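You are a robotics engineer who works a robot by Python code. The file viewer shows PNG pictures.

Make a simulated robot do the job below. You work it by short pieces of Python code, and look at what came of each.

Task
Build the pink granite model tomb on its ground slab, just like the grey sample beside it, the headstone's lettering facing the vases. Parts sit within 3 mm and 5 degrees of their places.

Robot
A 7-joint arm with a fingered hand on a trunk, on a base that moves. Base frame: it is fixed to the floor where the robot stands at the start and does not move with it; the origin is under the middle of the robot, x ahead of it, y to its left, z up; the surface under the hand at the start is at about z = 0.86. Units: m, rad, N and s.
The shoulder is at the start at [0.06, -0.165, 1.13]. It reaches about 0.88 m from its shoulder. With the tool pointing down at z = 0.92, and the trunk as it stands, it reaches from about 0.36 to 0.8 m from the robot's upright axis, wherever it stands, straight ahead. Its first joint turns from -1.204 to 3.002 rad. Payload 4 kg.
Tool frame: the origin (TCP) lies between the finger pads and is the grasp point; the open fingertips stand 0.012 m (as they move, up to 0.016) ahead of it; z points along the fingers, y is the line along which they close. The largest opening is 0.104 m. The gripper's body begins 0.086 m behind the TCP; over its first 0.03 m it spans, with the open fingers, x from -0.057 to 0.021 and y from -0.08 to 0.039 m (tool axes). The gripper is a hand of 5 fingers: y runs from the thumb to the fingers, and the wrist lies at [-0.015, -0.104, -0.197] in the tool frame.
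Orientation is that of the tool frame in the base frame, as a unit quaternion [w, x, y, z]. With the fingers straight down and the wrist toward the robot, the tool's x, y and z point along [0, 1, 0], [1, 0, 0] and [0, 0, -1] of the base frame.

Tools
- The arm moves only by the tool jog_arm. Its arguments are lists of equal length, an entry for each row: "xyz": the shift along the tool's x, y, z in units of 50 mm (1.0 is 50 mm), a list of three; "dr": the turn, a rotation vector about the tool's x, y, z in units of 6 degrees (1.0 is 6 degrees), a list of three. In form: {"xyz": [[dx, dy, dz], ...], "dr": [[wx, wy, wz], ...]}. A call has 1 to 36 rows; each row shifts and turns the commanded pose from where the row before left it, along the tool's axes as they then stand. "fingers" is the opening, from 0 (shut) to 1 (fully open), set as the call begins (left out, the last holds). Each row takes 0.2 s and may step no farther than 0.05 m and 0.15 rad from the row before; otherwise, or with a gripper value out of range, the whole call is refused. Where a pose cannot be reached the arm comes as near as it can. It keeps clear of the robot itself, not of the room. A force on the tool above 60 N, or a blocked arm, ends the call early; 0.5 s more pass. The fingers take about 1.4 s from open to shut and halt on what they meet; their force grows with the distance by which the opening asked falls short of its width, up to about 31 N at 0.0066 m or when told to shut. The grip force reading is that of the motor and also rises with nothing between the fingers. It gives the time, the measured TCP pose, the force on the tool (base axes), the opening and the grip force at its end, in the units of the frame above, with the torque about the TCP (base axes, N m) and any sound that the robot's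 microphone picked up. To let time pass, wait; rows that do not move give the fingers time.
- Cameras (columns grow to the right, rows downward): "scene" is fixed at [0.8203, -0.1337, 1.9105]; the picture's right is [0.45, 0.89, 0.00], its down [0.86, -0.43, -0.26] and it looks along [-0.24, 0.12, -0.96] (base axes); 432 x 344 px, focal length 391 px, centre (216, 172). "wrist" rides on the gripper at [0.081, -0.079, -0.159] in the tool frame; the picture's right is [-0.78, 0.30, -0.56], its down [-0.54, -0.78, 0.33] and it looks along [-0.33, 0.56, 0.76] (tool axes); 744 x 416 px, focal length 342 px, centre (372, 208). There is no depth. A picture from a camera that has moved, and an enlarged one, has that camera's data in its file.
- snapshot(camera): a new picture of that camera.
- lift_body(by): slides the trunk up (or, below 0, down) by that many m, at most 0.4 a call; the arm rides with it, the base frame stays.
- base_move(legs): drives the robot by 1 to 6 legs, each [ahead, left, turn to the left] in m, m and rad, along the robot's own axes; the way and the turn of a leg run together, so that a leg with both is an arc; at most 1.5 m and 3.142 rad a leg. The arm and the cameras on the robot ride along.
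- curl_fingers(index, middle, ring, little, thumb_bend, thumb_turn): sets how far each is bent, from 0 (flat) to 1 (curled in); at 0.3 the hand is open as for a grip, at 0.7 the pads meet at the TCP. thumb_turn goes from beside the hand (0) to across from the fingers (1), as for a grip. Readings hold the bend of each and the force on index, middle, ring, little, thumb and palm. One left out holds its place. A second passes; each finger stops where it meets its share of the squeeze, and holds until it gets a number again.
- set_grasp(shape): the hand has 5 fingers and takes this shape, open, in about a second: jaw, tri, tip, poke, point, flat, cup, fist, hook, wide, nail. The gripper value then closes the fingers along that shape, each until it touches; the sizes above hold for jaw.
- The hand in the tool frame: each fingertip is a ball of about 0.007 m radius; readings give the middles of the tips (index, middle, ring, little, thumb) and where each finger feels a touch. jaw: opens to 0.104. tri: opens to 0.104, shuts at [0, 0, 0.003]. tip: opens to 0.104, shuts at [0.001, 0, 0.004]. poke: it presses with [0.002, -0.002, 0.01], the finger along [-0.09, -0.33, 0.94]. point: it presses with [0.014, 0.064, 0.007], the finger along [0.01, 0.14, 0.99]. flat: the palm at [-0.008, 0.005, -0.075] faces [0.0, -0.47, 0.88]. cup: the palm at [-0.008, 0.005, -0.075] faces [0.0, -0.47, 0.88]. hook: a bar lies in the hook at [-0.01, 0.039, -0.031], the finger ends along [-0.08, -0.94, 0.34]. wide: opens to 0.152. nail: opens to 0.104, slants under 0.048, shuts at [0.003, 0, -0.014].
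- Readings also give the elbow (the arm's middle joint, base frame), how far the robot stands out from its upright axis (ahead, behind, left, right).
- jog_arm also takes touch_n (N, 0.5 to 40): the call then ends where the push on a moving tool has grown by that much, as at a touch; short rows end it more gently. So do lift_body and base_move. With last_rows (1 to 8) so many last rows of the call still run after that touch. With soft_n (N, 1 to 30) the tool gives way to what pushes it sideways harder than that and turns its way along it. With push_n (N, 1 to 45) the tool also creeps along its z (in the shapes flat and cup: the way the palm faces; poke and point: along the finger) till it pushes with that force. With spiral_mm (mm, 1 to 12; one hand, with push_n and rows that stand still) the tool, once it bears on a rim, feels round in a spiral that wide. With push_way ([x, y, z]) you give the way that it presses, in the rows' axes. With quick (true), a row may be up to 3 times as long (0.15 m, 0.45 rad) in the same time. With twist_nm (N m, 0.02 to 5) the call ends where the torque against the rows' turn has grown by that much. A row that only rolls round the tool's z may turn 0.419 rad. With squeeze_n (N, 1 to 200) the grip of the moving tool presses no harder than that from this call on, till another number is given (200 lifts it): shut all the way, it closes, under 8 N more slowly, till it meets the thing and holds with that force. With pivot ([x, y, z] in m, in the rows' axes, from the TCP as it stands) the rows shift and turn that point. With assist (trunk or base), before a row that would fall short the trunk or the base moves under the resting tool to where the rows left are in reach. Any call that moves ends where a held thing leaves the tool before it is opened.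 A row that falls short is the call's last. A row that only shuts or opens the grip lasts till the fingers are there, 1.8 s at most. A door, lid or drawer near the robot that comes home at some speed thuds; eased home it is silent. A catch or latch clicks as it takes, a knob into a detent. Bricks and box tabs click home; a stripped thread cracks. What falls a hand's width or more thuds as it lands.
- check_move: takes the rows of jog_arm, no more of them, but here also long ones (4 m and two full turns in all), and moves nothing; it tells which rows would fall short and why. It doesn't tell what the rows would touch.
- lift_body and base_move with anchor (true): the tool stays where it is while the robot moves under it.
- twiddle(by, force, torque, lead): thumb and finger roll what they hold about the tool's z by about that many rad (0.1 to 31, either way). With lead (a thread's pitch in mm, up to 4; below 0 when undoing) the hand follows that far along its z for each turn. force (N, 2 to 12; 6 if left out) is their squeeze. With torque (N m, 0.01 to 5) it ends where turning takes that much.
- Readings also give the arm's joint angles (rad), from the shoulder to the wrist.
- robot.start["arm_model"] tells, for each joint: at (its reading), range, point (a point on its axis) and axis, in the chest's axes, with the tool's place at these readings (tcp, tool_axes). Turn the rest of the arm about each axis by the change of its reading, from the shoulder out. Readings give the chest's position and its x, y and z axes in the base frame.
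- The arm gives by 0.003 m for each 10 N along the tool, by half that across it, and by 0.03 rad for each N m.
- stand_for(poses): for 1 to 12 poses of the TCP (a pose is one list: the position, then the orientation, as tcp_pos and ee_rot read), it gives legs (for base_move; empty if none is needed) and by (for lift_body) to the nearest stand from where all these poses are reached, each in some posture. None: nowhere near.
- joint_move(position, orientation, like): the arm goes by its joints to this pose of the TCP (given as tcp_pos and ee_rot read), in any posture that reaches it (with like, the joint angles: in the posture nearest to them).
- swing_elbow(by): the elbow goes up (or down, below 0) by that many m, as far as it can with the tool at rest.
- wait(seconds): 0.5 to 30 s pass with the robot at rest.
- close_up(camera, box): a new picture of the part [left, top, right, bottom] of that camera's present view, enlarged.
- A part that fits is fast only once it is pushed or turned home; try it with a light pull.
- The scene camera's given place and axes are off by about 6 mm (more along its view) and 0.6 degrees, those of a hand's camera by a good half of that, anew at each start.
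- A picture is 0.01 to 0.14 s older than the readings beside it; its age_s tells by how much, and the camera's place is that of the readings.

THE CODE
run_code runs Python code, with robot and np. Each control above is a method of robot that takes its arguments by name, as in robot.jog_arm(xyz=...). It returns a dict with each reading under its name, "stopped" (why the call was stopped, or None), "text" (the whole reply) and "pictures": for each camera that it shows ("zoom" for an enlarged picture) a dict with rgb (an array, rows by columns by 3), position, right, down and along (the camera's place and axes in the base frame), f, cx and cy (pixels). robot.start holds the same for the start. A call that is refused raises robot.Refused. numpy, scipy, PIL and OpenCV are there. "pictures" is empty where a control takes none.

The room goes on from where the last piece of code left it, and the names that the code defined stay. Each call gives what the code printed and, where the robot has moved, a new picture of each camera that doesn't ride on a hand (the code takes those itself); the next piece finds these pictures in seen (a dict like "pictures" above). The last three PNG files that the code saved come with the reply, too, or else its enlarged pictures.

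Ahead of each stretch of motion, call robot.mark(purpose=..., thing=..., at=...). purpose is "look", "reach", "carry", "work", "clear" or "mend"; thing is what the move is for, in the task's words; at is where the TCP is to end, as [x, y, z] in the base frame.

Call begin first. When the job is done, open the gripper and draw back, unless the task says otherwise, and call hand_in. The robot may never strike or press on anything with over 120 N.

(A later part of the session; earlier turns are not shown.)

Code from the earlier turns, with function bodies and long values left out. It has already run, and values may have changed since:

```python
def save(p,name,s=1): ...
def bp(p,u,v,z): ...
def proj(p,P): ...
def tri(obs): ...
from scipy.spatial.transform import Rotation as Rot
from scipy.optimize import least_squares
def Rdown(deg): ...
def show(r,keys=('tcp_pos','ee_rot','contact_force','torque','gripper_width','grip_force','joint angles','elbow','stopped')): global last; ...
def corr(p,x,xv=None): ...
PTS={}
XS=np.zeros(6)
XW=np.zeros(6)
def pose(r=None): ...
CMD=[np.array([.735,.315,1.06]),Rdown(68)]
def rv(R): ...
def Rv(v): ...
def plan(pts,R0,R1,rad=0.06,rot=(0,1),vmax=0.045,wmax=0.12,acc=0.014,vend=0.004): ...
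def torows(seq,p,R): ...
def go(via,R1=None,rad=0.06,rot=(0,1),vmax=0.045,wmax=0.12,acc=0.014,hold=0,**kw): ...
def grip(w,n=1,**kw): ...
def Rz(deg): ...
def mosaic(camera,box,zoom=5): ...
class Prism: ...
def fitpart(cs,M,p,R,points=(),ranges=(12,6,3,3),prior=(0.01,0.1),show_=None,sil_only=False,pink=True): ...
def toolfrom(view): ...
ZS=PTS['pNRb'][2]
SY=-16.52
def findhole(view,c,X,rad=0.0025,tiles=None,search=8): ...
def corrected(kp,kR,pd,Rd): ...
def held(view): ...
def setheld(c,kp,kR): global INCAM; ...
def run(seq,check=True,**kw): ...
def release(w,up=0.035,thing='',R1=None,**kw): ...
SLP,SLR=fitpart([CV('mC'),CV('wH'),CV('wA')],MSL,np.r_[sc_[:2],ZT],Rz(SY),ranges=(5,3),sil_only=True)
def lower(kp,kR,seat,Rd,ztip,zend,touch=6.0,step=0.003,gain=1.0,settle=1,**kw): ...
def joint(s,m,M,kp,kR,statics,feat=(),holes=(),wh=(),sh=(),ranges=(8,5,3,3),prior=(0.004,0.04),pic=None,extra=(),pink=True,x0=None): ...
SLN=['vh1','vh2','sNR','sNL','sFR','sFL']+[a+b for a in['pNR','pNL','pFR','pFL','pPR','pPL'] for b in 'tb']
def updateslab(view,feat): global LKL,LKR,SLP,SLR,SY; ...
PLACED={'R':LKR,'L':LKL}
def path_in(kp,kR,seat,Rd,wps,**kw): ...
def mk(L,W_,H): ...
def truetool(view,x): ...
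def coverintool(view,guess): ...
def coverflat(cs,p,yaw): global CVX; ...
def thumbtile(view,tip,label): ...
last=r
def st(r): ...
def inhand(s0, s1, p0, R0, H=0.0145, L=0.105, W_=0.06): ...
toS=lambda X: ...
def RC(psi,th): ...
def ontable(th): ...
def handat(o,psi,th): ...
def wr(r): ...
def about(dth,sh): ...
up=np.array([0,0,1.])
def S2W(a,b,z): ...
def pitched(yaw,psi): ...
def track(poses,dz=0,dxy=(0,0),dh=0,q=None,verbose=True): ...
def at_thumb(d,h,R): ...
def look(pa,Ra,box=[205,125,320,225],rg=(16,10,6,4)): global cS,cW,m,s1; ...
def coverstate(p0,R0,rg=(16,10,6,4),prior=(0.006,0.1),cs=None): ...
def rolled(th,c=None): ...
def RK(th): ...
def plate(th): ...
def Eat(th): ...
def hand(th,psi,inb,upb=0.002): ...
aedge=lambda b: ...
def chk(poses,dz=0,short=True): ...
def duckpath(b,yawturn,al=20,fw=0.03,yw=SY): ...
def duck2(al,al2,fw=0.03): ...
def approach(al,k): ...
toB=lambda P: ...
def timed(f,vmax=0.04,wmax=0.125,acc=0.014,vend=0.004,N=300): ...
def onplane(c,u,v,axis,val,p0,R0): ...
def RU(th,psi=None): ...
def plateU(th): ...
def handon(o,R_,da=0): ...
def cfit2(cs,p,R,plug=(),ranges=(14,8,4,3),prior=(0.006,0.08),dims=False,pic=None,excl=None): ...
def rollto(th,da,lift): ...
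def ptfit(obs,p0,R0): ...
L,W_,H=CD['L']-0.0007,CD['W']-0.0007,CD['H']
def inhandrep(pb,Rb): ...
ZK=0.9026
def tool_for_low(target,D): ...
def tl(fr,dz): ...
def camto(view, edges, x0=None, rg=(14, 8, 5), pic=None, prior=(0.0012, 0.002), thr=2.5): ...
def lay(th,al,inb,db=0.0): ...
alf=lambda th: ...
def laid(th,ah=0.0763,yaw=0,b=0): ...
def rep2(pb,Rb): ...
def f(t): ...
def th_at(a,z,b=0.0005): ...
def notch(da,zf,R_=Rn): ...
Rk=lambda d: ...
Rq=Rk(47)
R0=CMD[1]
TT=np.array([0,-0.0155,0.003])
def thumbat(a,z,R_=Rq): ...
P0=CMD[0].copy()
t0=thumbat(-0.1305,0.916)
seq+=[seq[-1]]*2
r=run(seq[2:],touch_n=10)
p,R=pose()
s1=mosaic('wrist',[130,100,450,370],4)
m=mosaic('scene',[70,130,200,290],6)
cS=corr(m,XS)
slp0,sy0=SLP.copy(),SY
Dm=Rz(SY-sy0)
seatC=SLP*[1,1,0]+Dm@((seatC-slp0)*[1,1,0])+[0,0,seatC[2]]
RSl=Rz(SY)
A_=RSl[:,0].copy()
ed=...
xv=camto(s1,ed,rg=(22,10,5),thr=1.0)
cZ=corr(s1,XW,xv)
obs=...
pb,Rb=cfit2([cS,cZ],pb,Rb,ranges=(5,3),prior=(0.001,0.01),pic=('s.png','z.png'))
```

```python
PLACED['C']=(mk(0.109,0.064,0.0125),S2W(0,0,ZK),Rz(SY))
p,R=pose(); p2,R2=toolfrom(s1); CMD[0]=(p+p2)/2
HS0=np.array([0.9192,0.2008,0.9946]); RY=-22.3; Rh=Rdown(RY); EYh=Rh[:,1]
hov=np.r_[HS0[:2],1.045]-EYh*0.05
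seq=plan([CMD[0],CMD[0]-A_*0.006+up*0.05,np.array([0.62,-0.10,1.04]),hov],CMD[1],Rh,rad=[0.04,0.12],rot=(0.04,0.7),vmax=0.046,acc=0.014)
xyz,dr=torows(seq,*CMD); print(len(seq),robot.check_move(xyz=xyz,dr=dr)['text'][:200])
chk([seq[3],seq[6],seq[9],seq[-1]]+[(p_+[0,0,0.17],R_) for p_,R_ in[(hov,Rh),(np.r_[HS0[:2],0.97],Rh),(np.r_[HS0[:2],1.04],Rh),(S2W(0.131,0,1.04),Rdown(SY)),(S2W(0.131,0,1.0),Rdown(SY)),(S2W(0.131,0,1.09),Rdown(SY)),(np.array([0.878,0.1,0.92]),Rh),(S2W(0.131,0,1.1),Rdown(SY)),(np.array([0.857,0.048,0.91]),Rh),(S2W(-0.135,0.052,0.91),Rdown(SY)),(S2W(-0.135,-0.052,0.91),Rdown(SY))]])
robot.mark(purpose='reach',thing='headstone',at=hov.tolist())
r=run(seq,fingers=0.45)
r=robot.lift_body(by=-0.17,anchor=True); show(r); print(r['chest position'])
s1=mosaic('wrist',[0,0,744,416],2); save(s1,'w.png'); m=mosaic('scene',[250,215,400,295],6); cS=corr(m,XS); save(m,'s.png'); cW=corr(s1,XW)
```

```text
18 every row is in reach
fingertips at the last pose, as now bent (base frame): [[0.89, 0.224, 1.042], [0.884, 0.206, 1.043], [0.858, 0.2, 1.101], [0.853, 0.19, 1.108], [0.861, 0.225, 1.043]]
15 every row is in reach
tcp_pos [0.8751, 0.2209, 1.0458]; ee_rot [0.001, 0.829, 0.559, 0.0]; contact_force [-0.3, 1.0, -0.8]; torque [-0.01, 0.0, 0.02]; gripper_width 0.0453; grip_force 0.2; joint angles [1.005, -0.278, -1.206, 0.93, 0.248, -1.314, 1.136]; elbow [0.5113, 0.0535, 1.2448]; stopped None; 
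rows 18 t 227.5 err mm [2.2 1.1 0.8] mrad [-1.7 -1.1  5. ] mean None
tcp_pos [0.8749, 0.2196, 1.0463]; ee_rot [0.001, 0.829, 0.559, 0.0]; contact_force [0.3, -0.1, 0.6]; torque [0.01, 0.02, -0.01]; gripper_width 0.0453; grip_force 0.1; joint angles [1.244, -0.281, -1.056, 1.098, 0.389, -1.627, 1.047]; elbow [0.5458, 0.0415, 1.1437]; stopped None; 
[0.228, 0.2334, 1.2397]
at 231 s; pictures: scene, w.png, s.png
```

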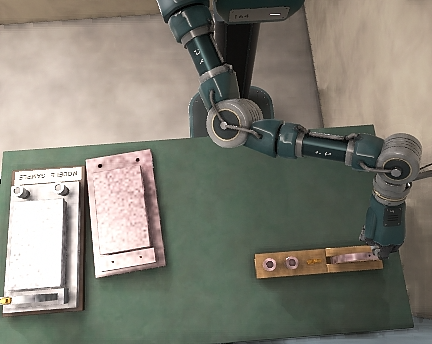

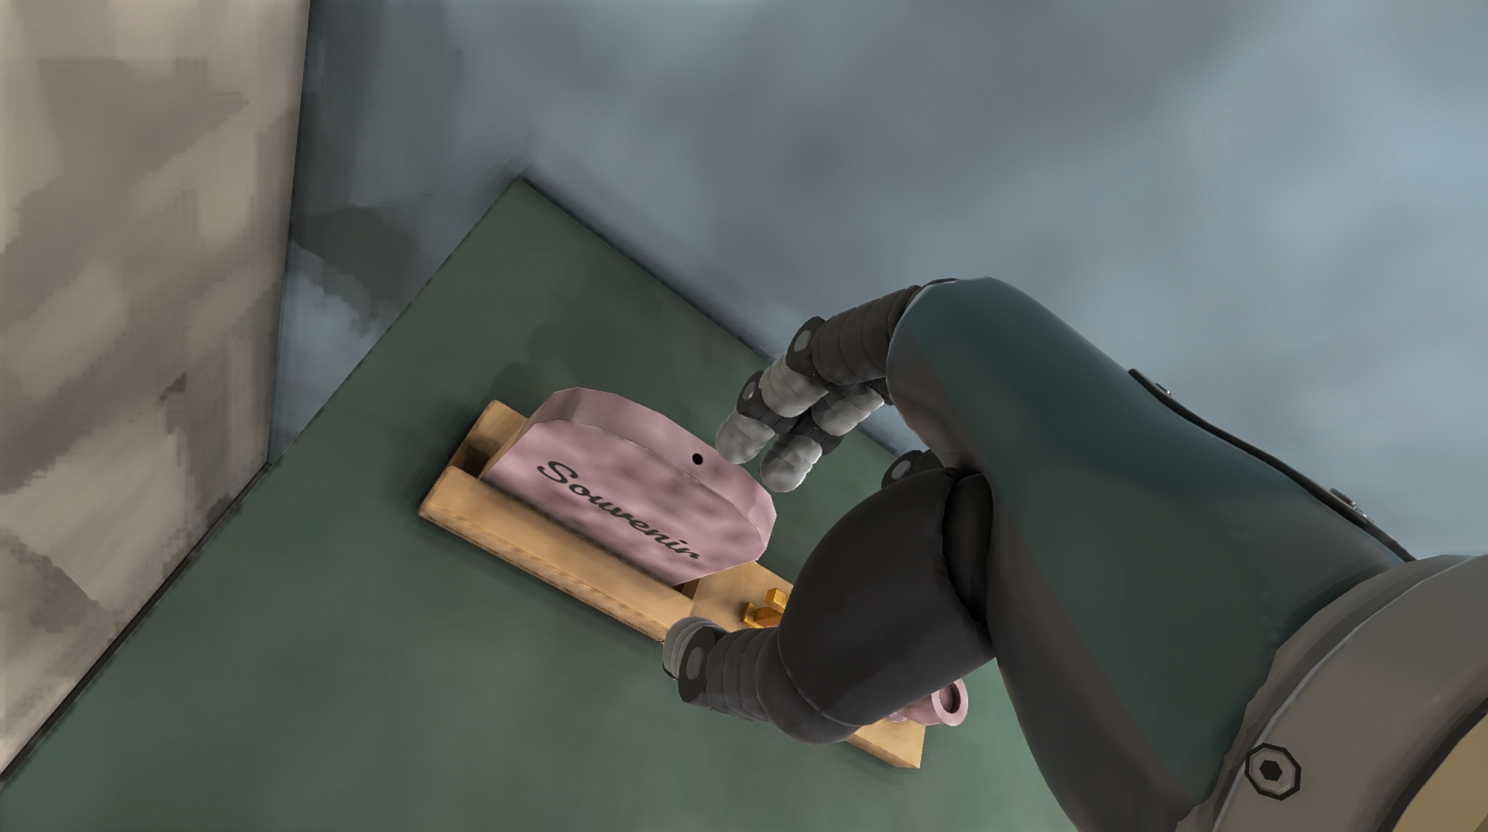

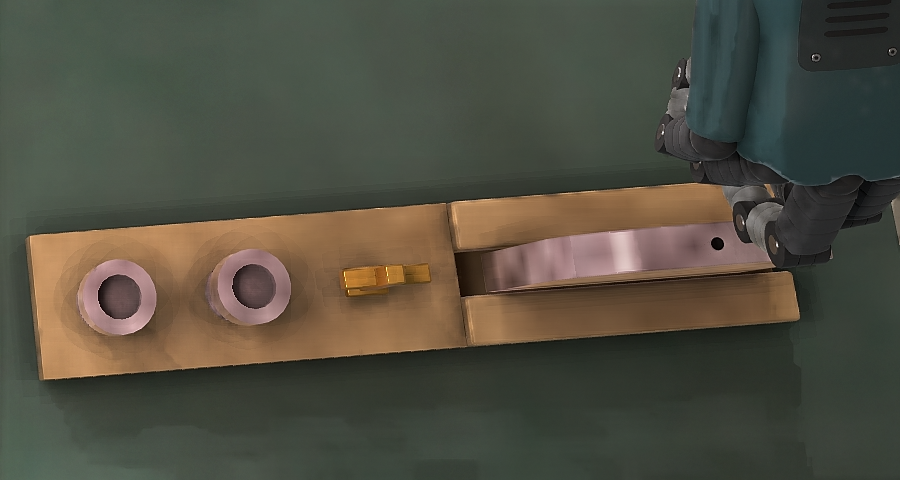

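```python
zw=mosaic('wrist',[200,180,420,330],6); cZ=corr(zw,XW); save(zw,'z.png')
hw_=findhole(zw,cZ,bp(cZ,(697/2-200)*6,(459/2-180)*6,0.9946),0.0027); hs_=findhole(m,cS,HS0,0.0027); print(hw_,hs_,tri([(cZ,*hw_),(cS,*hs_)]))
```

```text
(np.float64(891.9328308105469), np.float64(296.756103515625)) (np.float64(717.0648326873779), np.float64(243.26375579833984)) (array([0.9187, 0.2009, 0.994 ]), array([0.0008, 0.0008]))
at 231 s; pictures: z.png
```

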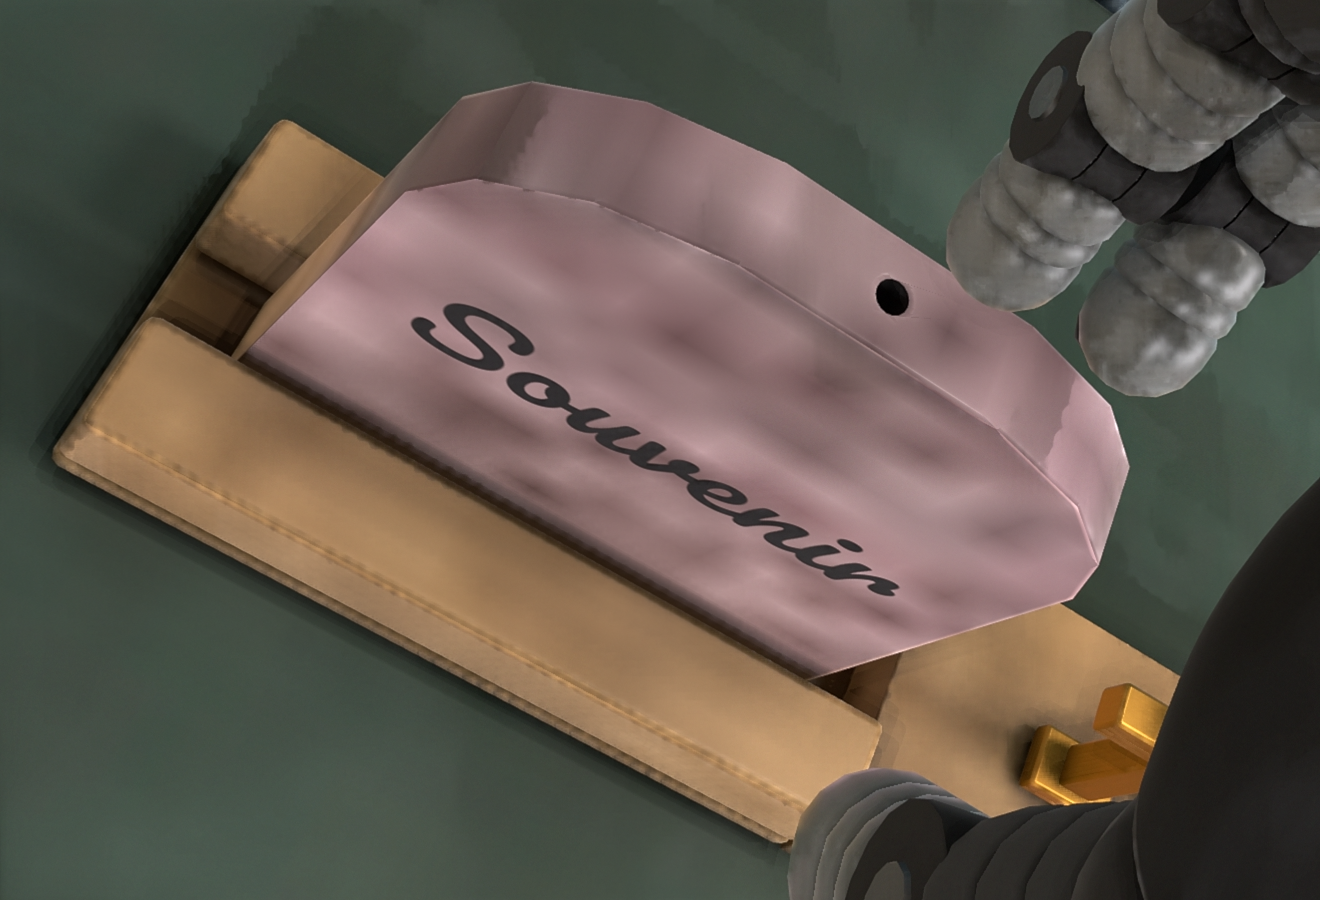

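```python
fl=[(404,190),(475,179),(597,202),(735,262)]; fr_=[(1074,598),(1098,563),(1077,505),(1000,430)]; bl=[(462,98),(532,82),(648,102),(786,162)]; br=[None,(1129,467),(1111,405),(1033,325)]
def f(x):
    p_=x[:3]; R_=Rz(x[3]*1000)@Rv([x[4],x[5],0]); t=x[6]; V=np.array([[x[7],x[8]],[x[9],x[10]],[x[11],x[12]],[x[13],0]]); res=[]
    for pts_,sx,sy in((fl,1,1),(fr_,-1,1),(bl,1,-1),(br,-1,-1)):
        for q,v in zip(pts_,V):
            if q: res+=list((proj(cZ,p_+R_@[sx*v[0],sy*t,v[1]])-q)/2)
    for q,sx in(((243,355),1),((812,679),-1)):
        a,b=proj(cZ,p_+R_@[sx*V[0,0],t,V[0,1]]),proj(cZ,p_+R_@[sx*V[0,0],t,-0.1]); d=(b-a)/np.linalg.norm(b-a); res.append(((np.array(q)-a)@[-d[1],d[0]])/2)
    res+=list((proj(cZ,p_)-hw_)/1)+list((proj(cS,p_)-hs_)/1)+[x[4]/0.03,x[5]/0.01]
    return np.array(res)
x=np.r_[HS0,0.0677,0,0,0.008,0.06,-0.04,0.054,-0.02,0.04,-0.006,0.022]
sol=least_squares(f,x,x_scale=0.001); x=sol.x; print((x*1000).round(2),np.abs(sol.fun).max())
HSP=x[:3].copy(); HSR=Rz(x[3]*1000)@Rv([x[4],x[5],0]); HT=x[6]; HV=np.array([[x[7],x[8]],[x[9],x[10]],[x[11],x[12]],[x[13],0]])
def mkhead(Hh):
    prof=[(-HV[0,0],-Hh),(HV[0,0],-Hh)]+[tuple(v) for v in HV]+[(-v[0],v[1]) for v in HV[::-1]]
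    return Prism(prof,HT,step=0.003,smooth=(2,3,4,5,6,7,8,9))
MH=mkhead(0.105)
hp_,hR_=fitpart([cZ,cS],MH,HSP,HSR,points=[(cZ,[0,0,0],*hw_,1),(cS,[0,0,0],*hs_,1)],ranges=(6,4),sil_only=True,show_=('z.png','s.png'))
```

```text
[918.04 200.69 993.94  67.68  -0.09   2.73   7.9   54.88 -30.04  49.71 -17.15  37.6   -5.83  20.19] 3.1363989851116685
fit [0.919  0.1999 0.9922] ypr [67.78 -0.11  0.49] n [121, 91] sd [0.1  0.14 0.17 1.94 1.03 1.27] pts [[-1.2, -2.9], [-5.2, 0.7]]
at 231 s; pictures: z.png, s.png
```

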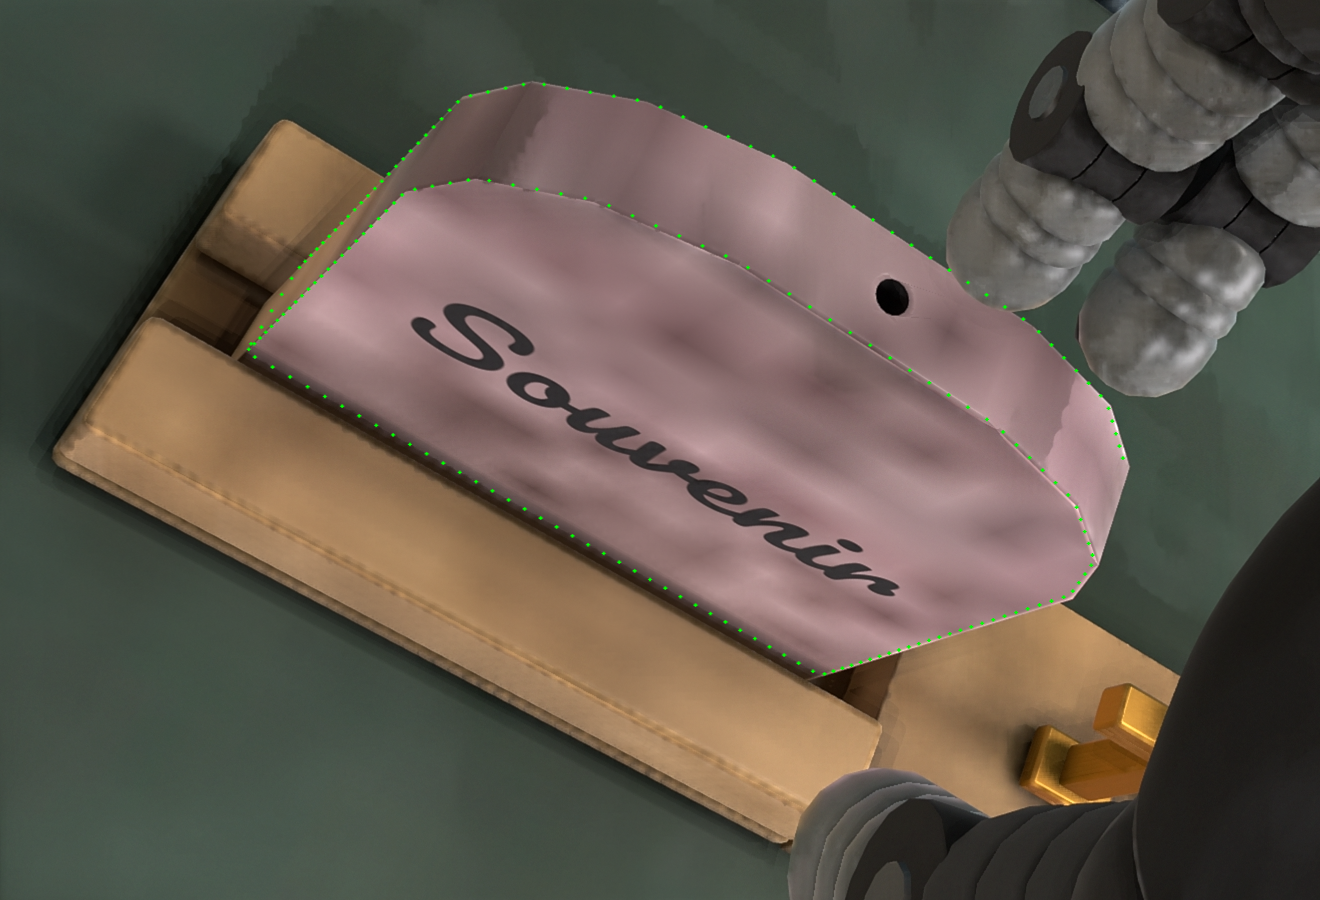

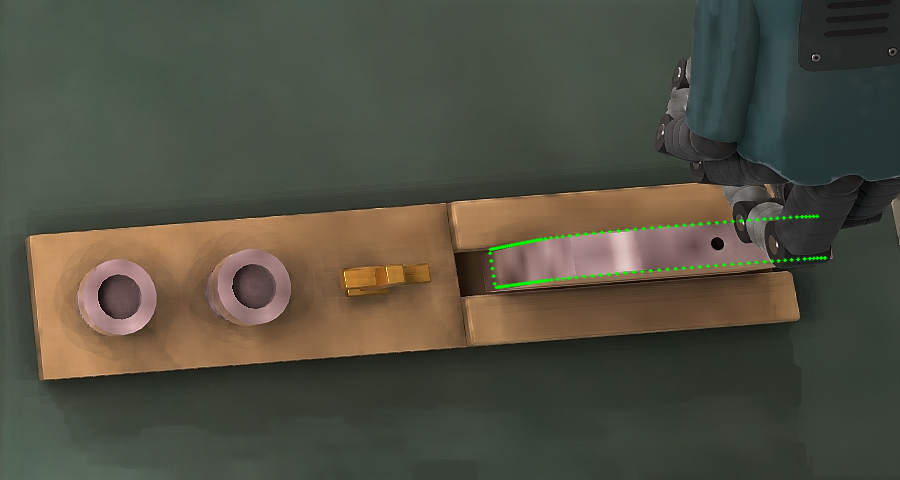

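```python
HT=0.008; HV=HV*(0.055/HV[0,0]); MH=mkhead(0.105)
p,R=pose(); p2,R2=toolfrom(s1); print(p,p2); CMD[0]=(p+p2)/2; CMD[1]=Rv((rv(R@CMD[1].T)+rv(R2@CMD[1].T))/2*0.7)@CMD[1]
HSP=np.array([0.9187,0.2005,0.9935]); Rh=Rdown(67.7-90)
tg=np.r_[HSP[:2],0.978]+Rh[:,0]*0.001
robot.mark(purpose='reach',thing='headstone',at=tg.tolist())
r=go([np.r_[tg[:2],1.025],tg],Rh,rad=0.03,vmax=0.03,acc=0.01); st(r)
p,R=pose(); print((Rh.T@(p-tg)*1000).round(1))
s1=robot.snapshot(camera='wrist')['pictures']['wrist']; save(s1,'w.png',2); print((Rh.T@(toolfrom(s1)[0]-tg)*1000).round(1))
```

```text
[0.8749 0.2196 1.0463] [0.8739 0.2193 1.0459]
tcp_pos [0.9203, 0.2033, 0.9799]; ee_rot [0.001, 0.829, 0.559, 0.0]; contact_force [-0.7, -0.5, -0.1]; torque [0.01, 0.0, 0.0]; gripper_width 0.0453; grip_force 0.1; joint angles [1.353, -0.295, -1.375, 0.798, 0.663, -1.295, 1.122]; elbow [0.5498, 0.0457, 1.1745]; stopped None; 
rows 6 t 232.4 err mm [1.2 1.9 1.9] mrad [-1.7 -1.1  5. ] mean None
  ff [0.0, 0.0, 0.0, 0.0, 0.0, 0.0] tips [[0.0089, 0.0311, 0.004], [-0.0091, 0.03, 0.0042], [0.0004, -0.0315, 0.0032]] touch None torque [0.01, 0.0, 0.0]
[ 2.2  0.4 -1.9]
[ 0.9 -0.7 -0.9]
at 232 s; pictures: scene, w.png
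```

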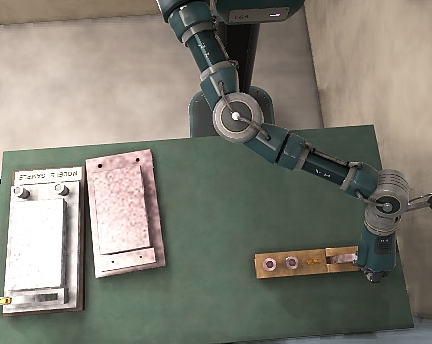

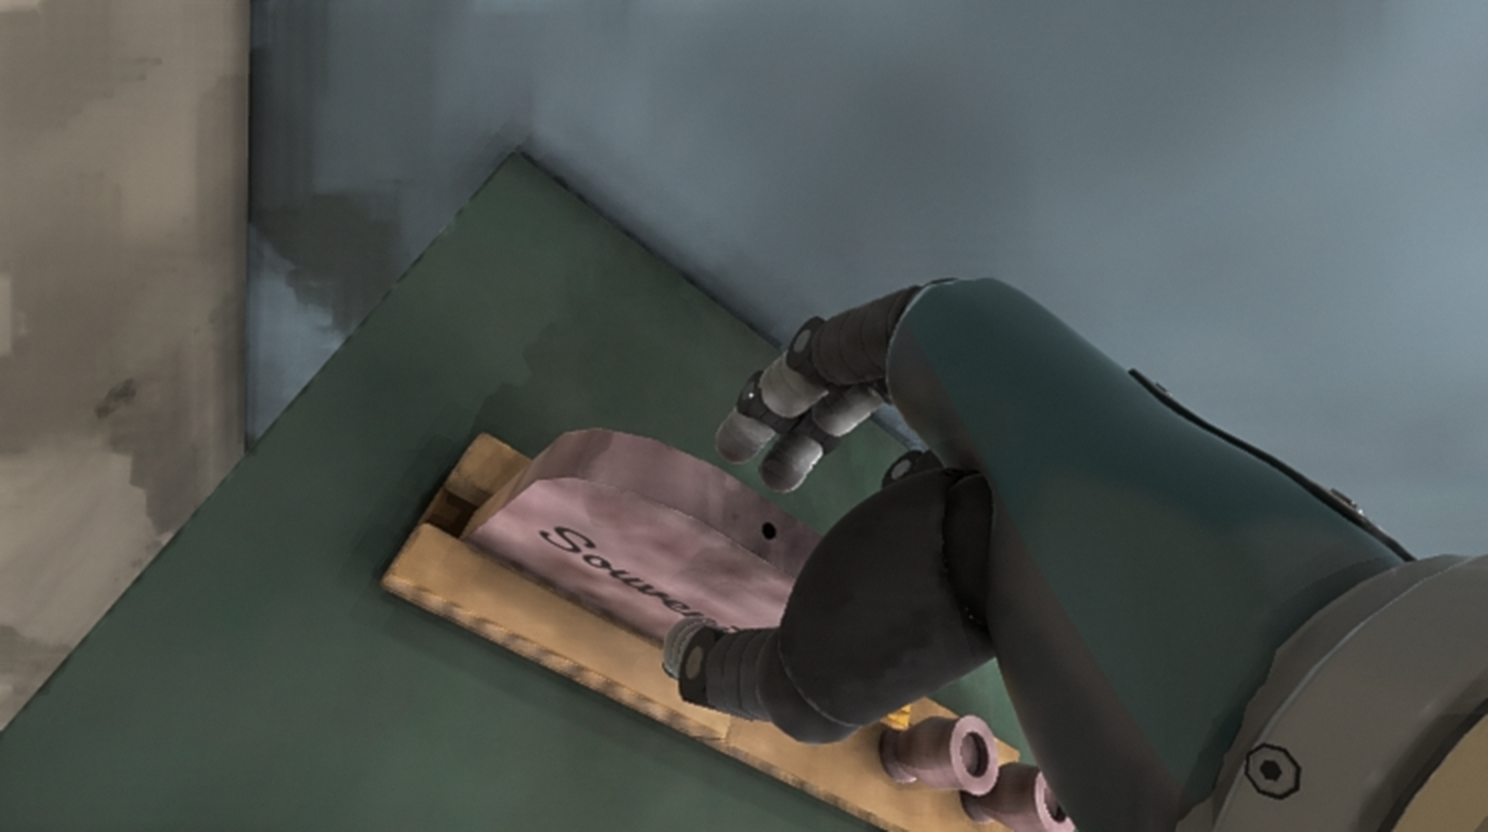

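```python
p,R=pose(); p2,R2=toolfrom(s1); CMD[0]=(p+p2)/2
r=run([(tg-[0,0,0.001],Rh)]*2,fingers=0.0,squeeze_n=17); st(r); wr(r)
ok=r['finger forces'][4]>8 and r['gripper_width']>0.008
if ok:
    pinC=(PTS['pPLt']+PTS['pPRt'])/2; hov=np.r_[pinC[:2],1.048]
    seq=plan([CMD[0],np.r_[CMD[0][:2],1.062],np.array([0.77,0.02,1.062]),hov],CMD[1],Rdown(SY),rad=[0.035,0.15],rot=(0.2,0.9),vmax=0.042,acc=0.008,vend=0.003)
    print([(p_-CMD[0]).round(3).tolist() for p_,R_ in seq[:8]])
    robot.mark(purpose='carry',thing='headstone',at=hov.tolist())
    r=run(seq+[seq[-1]]*2); st(r); wr(r)
    s1=mosaic('wrist',[0,0,744,416],3); save(s1,'w.png',0.66); m=mosaic('scene',[70,160,200,300],6); cS=corr(m,XS); save(m,'s.png'); cW=corr(s1,XW)
```

```text
tcp_pos [0.9204, 0.201, 0.9763]; ee_rot [0.001, 0.829, 0.559, 0.0]; contact_force [0.6, 0.1, -0.1]; torque [0.02, 0.0, -0.03]; gripper_width 0.03; grip_force 0.1; joint angles [1.358, -0.29, -1.401, 0.794, 0.686, -1.281, 1.131]; elbow [0.5497, 0.0448, 1.1767]; stopped None; 
rows 2 t 233.3 err mm [ 1.3 -0.4 -0.7] mrad [-1.7 -1.1  5. ] mean None
  ff [0.0, 0.1, 0.0, 0.0, 0.0, 0.1] tips [[0.0093, 0.0199, 0.0039], [-0.0096, 0.0207, 0.0043], [0.0003, -0.0227, 0.0032]] touch None torque [0.02, 0.0, -0.03]
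  F tool [0.32 0.52 0.1 ] T tool [0.008 0.018 0.03 ] F base [ 0.6  0.1 -0.1]
at 233 s; pictures: scene
```

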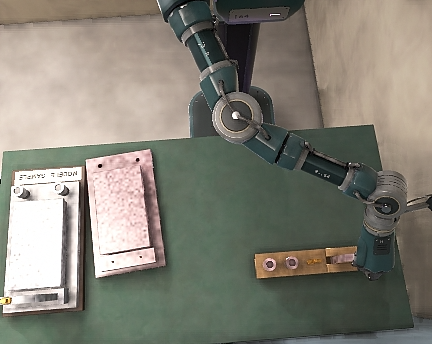

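```python
r=grip(0.0,1,squeeze_n=17); st(r); wr(r)
ok=r['finger forces'][4]>8 and r['gripper_width']>0.008
if ok:
    pinC=(PTS['pPLt']+PTS['pPRt'])/2; hov=np.r_[pinC[:2],1.048]
    seq=plan([CMD[0],np.r_[CMD[0][:2],1.062],np.array([0.77,0.02,1.062]),hov],CMD[1],Rdown(SY),rad=[0.035,0.15],rot=(0.2,0.9),vmax=0.042,acc=0.008,vend=0.003)
    print([(p_-CMD[0]).round(3).tolist() for p_,R_ in seq[:8]])
    robot.mark(purpose='carry',thing='headstone',at=hov.tolist())
    r=run(seq+[seq[-1]]*2); st(r); wr(r)
    s1=mosaic('wrist',[0,0,744,416],3); save(s1,'w.png',0.66); m=mosaic('scene',[70,160,200,300],6); cS=corr(m,XS); save(m,'s.png'); cW=corr(s1,XW)
```

```text
tcp_pos [0.9205, 0.2005, 0.9761]; ee_rot [0.001, 0.829, 0.559, 0.0]; contact_force [1.0, -0.9, 0.2]; gripper_width 0.0103; grip_force 17.1; finger forces [8.6, 7.8, 0.0, 0.1, 15.8, 0.0]; fingertips [[0.009, 0.0114, 0.0041], [-0.0085, 0.0098, 0.0037], [-0.025, -0.0074, -0.0598], [-0.0364, -0.0067, -0.0664], [0.0021, -0.0153, 0.0022]]; stopped None; 
  ff [8.6, 7.8, 0.0, 0.1, 15.8, 0.0] tips [[0.009, 0.0114, 0.0041], [-0.0085, 0.0098, 0.0037], [0.0021, -0.0153, 0.0022]] touch [[0.0091, 0.0058, 0.0038], [-0.0078, 0.0061, 0.0044], None, None, [0.0019, -0.0105, 0.0019]] torque [0.01, -0.04, 0.02]
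  F tool [-0.12  0.09 -0.43] T tool [-0.033  0.024 -0.02 ] F base [ 0.04 -0.15  0.43]
[[0.0, 0.0, 0.007], [0.0, 0.0, 0.02], [0.0, 0.0, 0.042], [-0.002, -0.003, 0.069], [-0.022, -0.026, 0.085], [-0.047, -0.057, 0.085], [-0.073, -0.088, 0.085], [-0.097, -0.12, 0.085]]
tcp_pos [0.6643, -0.314, 1.0457]; ee_rot [0.002, 0.803, 0.596, 0.0]; contact_force [1.2, -0.7, -5.6]; torque [-0.03, 0.02, -0.04]; gripper_width 0.0087; grip_force 16.4; joint angles [1.395, 1.157, -1.321, 1.593, 1.274, -1.045, 0.37]; elbow [0.2373, -0.2792, 1.2211]; stopped None; 
rows 23 t 240.2 err mm [-1.  -0.5 -2.3] mrad [-3.2 -2.4  0.4] mean [-0.11, -0.06, -5.39]
  ff [8.1, 7.7, 0.0, 0.1, 16.2, 0.0] tips [[0.0094, 0.0099, 0.0041], [-0.0089, 0.0102, 0.0039], [-0.0008, -0.0141, 0.0036]] touch [[0.0085, 0.0062, 0.0038], [-0.0093, 0.0062, 0.0046], None, None, [-0.0004, -0.0094, 0.0034]] torque [-0.03, 0.02, -0.04]
  F tool [-0.08 -0.11  5.39] T tool [ 0.011 -0.035  0.04 ] F base [-0.11 -0.06 -5.39]
at 240 s; pictures: scene, w.png, s.png
```

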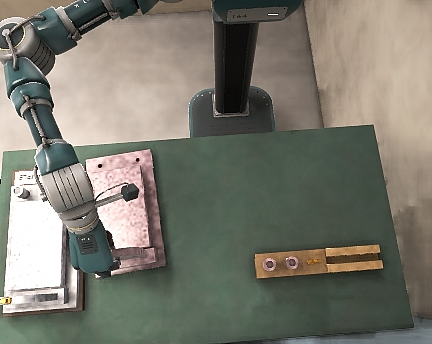

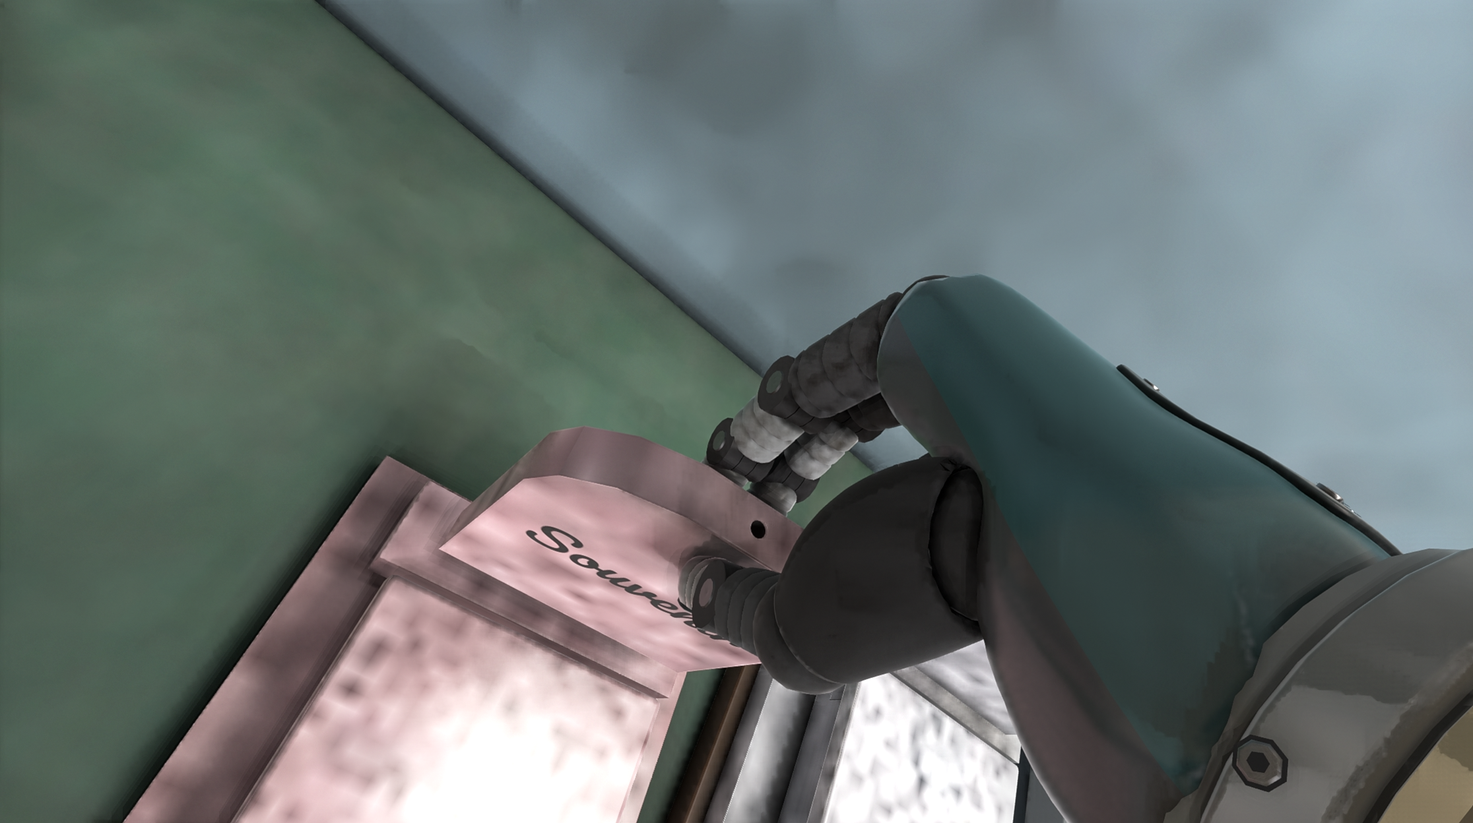

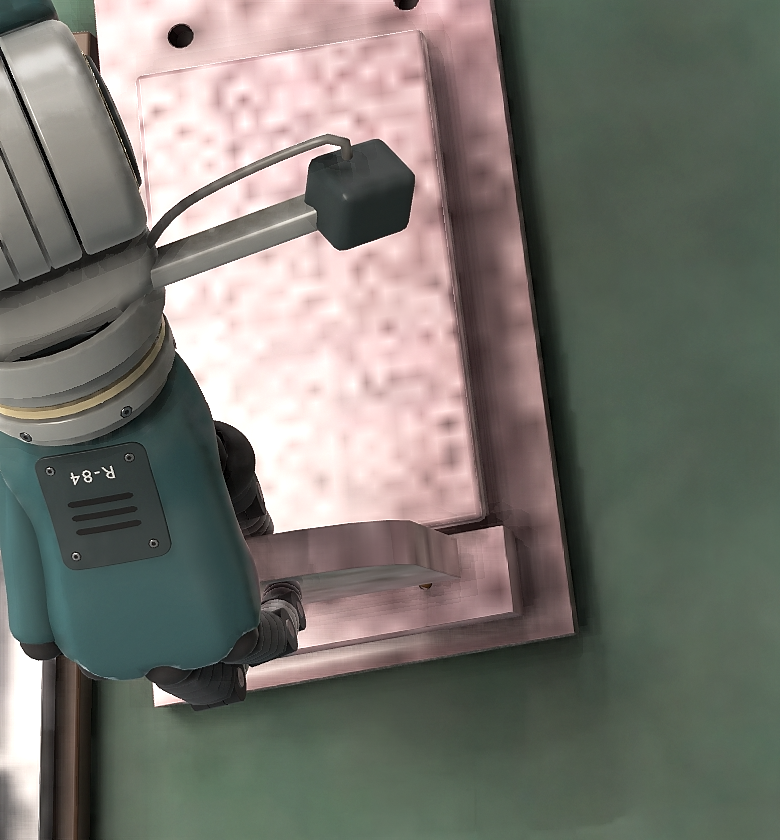

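```python
zw=mosaic('wrist',[150,195,400,400],5); save(zw,'z.png')
print([ (k,toS(v[1]).round(4)) for k,v in PLACED.items()], [toS(PTS[n]).round(4) for n in('pPLt','pPRt','pPLb','pPRb')])
```

```text
[('R', array([-0.0005, -0.0512,  0.8786])), ('L', array([-0.0003,  0.0511,  0.8786])), ('H', array([ 0.0965, -0.0005,  0.8786])), ('F', array([-0.0958, -0.0003,  0.8786])), ('P', array([ 0.1303, -0.0004,  0.8786])), ('C', array([0.    , 0.    , 0.9026]))] [array([0.131 , 0.0349, 0.9177]), array([ 0.131 , -0.0352,  0.9177]), array([0.131 , 0.0349, 0.8786]), array([ 0.131 , -0.0352,  0.8786])]
at 240 s; pictures: z.png
```

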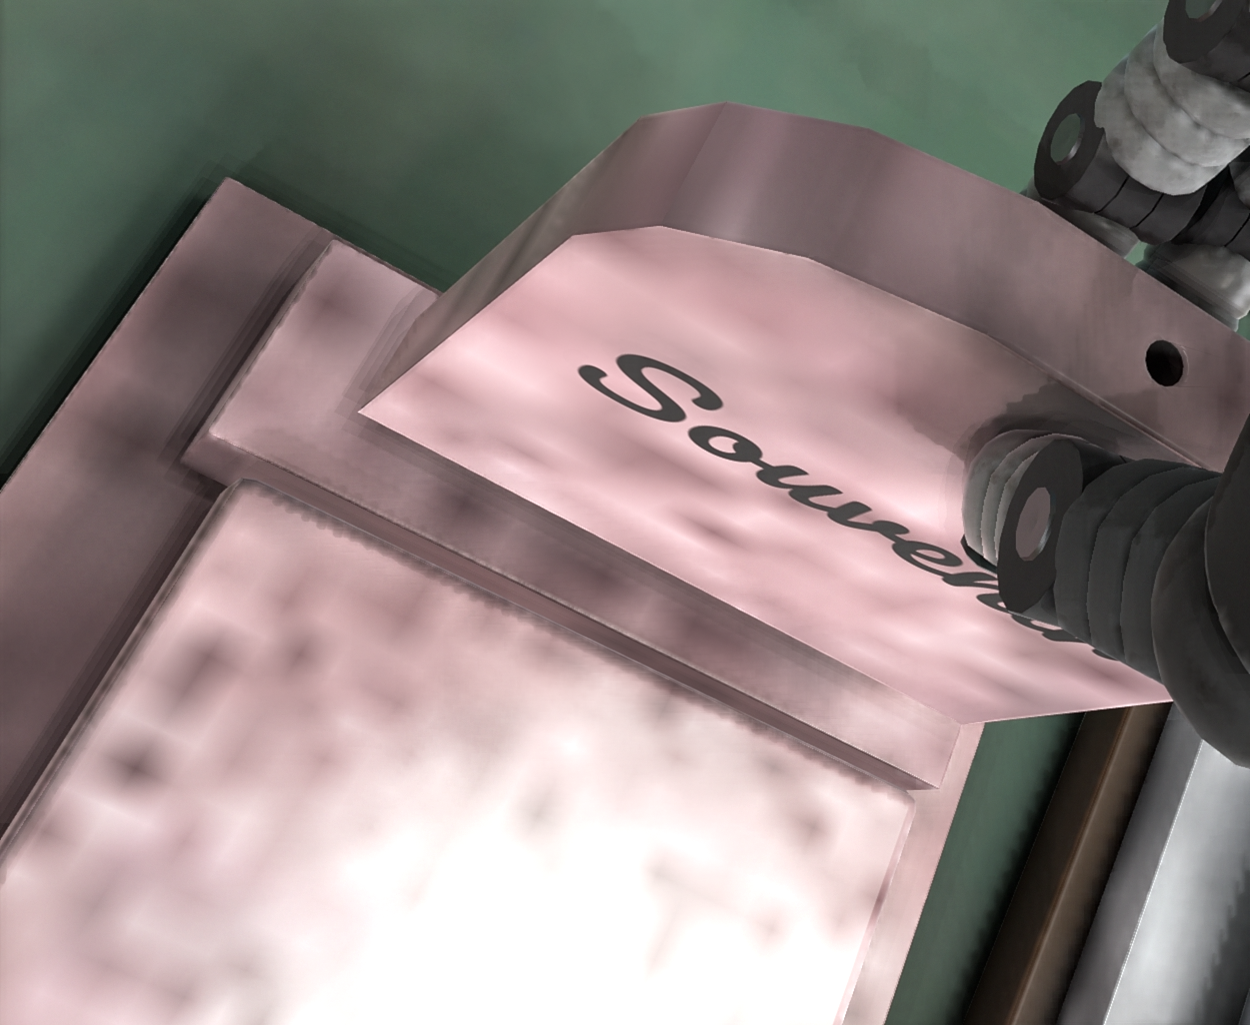

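```python
import inspect
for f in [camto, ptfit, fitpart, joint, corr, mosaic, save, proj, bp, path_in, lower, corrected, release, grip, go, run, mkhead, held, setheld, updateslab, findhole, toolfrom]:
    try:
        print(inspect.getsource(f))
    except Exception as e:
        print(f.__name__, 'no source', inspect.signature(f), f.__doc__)
```

```text
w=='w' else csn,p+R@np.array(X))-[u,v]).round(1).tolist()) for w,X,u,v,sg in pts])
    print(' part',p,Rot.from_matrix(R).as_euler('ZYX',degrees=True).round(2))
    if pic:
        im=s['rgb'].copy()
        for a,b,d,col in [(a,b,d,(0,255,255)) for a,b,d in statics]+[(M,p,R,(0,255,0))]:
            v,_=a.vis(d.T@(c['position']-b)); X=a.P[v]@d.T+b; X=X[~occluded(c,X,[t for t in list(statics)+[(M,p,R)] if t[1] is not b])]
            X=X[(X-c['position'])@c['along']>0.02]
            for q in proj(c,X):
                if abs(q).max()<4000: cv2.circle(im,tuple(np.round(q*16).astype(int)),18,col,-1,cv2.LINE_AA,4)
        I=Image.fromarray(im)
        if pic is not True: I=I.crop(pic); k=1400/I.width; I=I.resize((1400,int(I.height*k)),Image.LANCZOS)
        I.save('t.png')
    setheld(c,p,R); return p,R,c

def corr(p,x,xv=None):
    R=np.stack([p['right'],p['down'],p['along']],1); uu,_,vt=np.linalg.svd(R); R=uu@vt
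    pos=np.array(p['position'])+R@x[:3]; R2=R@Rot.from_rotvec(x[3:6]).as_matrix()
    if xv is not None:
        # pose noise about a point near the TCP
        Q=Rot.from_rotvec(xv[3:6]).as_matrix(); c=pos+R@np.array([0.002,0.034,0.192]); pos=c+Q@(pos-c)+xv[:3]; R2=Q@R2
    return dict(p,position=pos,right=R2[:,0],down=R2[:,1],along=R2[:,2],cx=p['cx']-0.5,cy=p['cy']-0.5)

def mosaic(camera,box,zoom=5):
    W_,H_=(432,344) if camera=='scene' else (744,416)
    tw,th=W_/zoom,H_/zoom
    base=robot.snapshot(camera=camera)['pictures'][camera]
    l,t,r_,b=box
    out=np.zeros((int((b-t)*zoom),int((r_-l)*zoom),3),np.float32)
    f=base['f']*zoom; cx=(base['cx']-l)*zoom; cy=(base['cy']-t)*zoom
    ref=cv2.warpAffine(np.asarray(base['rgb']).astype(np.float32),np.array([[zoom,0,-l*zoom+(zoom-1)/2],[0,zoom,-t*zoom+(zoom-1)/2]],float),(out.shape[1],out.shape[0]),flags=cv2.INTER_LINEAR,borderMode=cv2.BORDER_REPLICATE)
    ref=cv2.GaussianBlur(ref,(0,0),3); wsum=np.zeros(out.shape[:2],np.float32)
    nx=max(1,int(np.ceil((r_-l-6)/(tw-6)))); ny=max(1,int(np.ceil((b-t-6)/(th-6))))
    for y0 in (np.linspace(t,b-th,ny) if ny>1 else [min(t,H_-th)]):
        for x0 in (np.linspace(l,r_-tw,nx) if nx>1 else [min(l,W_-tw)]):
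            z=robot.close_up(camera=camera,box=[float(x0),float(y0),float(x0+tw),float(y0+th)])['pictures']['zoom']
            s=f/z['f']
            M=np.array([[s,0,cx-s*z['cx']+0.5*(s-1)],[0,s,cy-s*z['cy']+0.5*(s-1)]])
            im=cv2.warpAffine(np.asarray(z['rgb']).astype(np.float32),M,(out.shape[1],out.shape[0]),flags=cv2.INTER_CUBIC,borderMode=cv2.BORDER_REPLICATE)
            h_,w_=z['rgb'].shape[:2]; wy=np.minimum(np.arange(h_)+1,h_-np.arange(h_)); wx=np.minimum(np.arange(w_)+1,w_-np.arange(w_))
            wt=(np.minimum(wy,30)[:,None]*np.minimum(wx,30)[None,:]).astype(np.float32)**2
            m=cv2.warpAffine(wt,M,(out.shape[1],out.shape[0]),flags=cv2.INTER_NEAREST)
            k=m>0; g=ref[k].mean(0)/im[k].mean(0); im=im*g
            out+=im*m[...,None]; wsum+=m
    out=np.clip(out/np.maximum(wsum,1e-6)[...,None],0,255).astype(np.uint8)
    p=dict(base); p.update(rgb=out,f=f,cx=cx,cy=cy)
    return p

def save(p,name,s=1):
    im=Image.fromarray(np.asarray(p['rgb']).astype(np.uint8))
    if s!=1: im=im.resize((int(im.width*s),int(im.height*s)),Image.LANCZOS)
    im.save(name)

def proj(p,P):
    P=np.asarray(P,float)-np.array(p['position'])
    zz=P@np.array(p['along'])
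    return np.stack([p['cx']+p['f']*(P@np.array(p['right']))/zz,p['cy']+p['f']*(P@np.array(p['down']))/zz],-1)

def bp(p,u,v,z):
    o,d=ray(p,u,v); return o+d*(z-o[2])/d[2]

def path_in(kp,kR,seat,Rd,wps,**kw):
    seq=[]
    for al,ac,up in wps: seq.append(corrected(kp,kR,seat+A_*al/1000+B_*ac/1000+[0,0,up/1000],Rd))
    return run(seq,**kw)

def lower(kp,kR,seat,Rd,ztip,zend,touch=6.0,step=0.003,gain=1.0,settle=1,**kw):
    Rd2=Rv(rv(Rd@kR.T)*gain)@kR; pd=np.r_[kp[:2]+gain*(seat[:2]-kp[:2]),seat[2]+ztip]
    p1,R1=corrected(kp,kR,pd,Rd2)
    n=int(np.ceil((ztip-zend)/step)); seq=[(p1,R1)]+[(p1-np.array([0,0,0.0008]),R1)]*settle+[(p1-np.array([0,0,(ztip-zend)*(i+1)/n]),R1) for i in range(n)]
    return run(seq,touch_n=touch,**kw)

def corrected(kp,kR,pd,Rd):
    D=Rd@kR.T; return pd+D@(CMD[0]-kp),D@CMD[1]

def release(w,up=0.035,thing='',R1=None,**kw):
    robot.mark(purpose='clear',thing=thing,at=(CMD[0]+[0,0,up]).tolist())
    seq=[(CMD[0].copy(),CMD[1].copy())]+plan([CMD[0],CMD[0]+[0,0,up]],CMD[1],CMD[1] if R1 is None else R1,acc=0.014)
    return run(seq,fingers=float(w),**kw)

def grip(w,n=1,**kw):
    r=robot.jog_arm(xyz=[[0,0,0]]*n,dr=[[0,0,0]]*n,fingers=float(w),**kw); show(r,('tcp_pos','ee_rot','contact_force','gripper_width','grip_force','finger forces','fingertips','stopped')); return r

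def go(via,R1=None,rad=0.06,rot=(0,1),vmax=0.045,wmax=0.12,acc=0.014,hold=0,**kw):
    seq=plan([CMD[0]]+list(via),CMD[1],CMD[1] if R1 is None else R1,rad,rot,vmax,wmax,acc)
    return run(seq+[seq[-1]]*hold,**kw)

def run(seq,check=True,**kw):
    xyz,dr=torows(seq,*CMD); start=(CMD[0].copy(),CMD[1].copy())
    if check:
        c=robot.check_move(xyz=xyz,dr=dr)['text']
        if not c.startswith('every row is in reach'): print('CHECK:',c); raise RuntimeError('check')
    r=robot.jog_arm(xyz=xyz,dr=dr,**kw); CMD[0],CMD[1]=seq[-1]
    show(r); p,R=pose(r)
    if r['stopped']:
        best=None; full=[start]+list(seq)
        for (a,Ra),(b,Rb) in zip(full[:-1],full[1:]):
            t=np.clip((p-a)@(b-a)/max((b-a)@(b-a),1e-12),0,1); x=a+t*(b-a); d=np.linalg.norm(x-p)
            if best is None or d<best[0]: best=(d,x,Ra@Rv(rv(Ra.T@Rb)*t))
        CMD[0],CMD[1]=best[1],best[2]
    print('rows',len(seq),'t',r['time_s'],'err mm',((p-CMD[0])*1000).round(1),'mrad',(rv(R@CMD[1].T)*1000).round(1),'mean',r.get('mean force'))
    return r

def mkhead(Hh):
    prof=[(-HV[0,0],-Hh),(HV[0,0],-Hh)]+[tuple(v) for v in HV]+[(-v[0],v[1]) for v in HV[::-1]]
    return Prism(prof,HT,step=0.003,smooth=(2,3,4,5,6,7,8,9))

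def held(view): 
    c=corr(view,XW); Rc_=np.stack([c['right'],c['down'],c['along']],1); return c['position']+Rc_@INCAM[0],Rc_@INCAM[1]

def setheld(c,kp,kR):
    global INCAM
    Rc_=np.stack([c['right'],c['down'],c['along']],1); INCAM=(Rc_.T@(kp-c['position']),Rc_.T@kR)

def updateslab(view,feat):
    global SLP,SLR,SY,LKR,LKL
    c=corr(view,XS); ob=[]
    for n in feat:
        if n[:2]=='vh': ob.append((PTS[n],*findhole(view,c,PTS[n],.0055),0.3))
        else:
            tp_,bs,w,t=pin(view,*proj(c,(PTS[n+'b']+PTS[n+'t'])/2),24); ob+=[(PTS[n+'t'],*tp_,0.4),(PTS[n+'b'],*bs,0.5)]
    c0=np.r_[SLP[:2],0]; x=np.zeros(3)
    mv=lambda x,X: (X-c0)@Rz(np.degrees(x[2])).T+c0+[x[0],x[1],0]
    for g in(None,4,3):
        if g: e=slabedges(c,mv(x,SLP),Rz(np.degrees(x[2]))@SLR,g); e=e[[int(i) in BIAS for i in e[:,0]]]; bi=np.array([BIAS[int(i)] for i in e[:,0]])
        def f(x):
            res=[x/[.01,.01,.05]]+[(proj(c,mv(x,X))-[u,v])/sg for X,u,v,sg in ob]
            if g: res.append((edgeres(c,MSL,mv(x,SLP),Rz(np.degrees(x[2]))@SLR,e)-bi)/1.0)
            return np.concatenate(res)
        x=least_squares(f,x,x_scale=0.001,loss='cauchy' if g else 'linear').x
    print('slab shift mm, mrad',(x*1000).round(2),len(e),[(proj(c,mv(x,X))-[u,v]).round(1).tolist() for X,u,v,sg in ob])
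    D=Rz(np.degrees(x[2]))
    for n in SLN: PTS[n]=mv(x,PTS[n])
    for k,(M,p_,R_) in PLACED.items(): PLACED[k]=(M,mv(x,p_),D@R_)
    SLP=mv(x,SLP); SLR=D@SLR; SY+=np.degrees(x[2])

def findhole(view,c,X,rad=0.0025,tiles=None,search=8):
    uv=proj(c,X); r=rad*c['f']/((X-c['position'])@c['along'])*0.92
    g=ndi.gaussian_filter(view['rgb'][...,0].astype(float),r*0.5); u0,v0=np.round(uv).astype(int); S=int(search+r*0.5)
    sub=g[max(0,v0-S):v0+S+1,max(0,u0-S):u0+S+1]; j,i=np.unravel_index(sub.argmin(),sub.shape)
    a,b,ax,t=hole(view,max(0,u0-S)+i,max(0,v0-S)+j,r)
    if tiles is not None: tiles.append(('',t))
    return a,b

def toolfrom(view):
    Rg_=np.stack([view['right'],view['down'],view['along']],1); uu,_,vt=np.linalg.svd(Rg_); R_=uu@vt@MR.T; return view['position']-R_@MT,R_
at 240 s; pictures: none, as the robot has not moved
```

```python
save(zw,'a.png'); save(m,'b.png',2); save(s1,'c.png',0.7)
print(zw['rgb'].shape,m['rgb'].shape,s1['rgb'].shape)
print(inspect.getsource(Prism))
print({k:np.round(v,4).tolist() for k,v in PTS.items()})
print(PLACED['P'][1],Rot.from_matrix(PLACED['P'][2]).as_euler('ZYX',degrees=True))
```

```text
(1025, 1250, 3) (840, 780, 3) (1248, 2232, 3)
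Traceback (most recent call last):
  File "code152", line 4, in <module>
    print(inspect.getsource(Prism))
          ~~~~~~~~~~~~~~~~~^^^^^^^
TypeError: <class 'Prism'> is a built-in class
at 240 s; pictures: a.png, b.png, c.png
```

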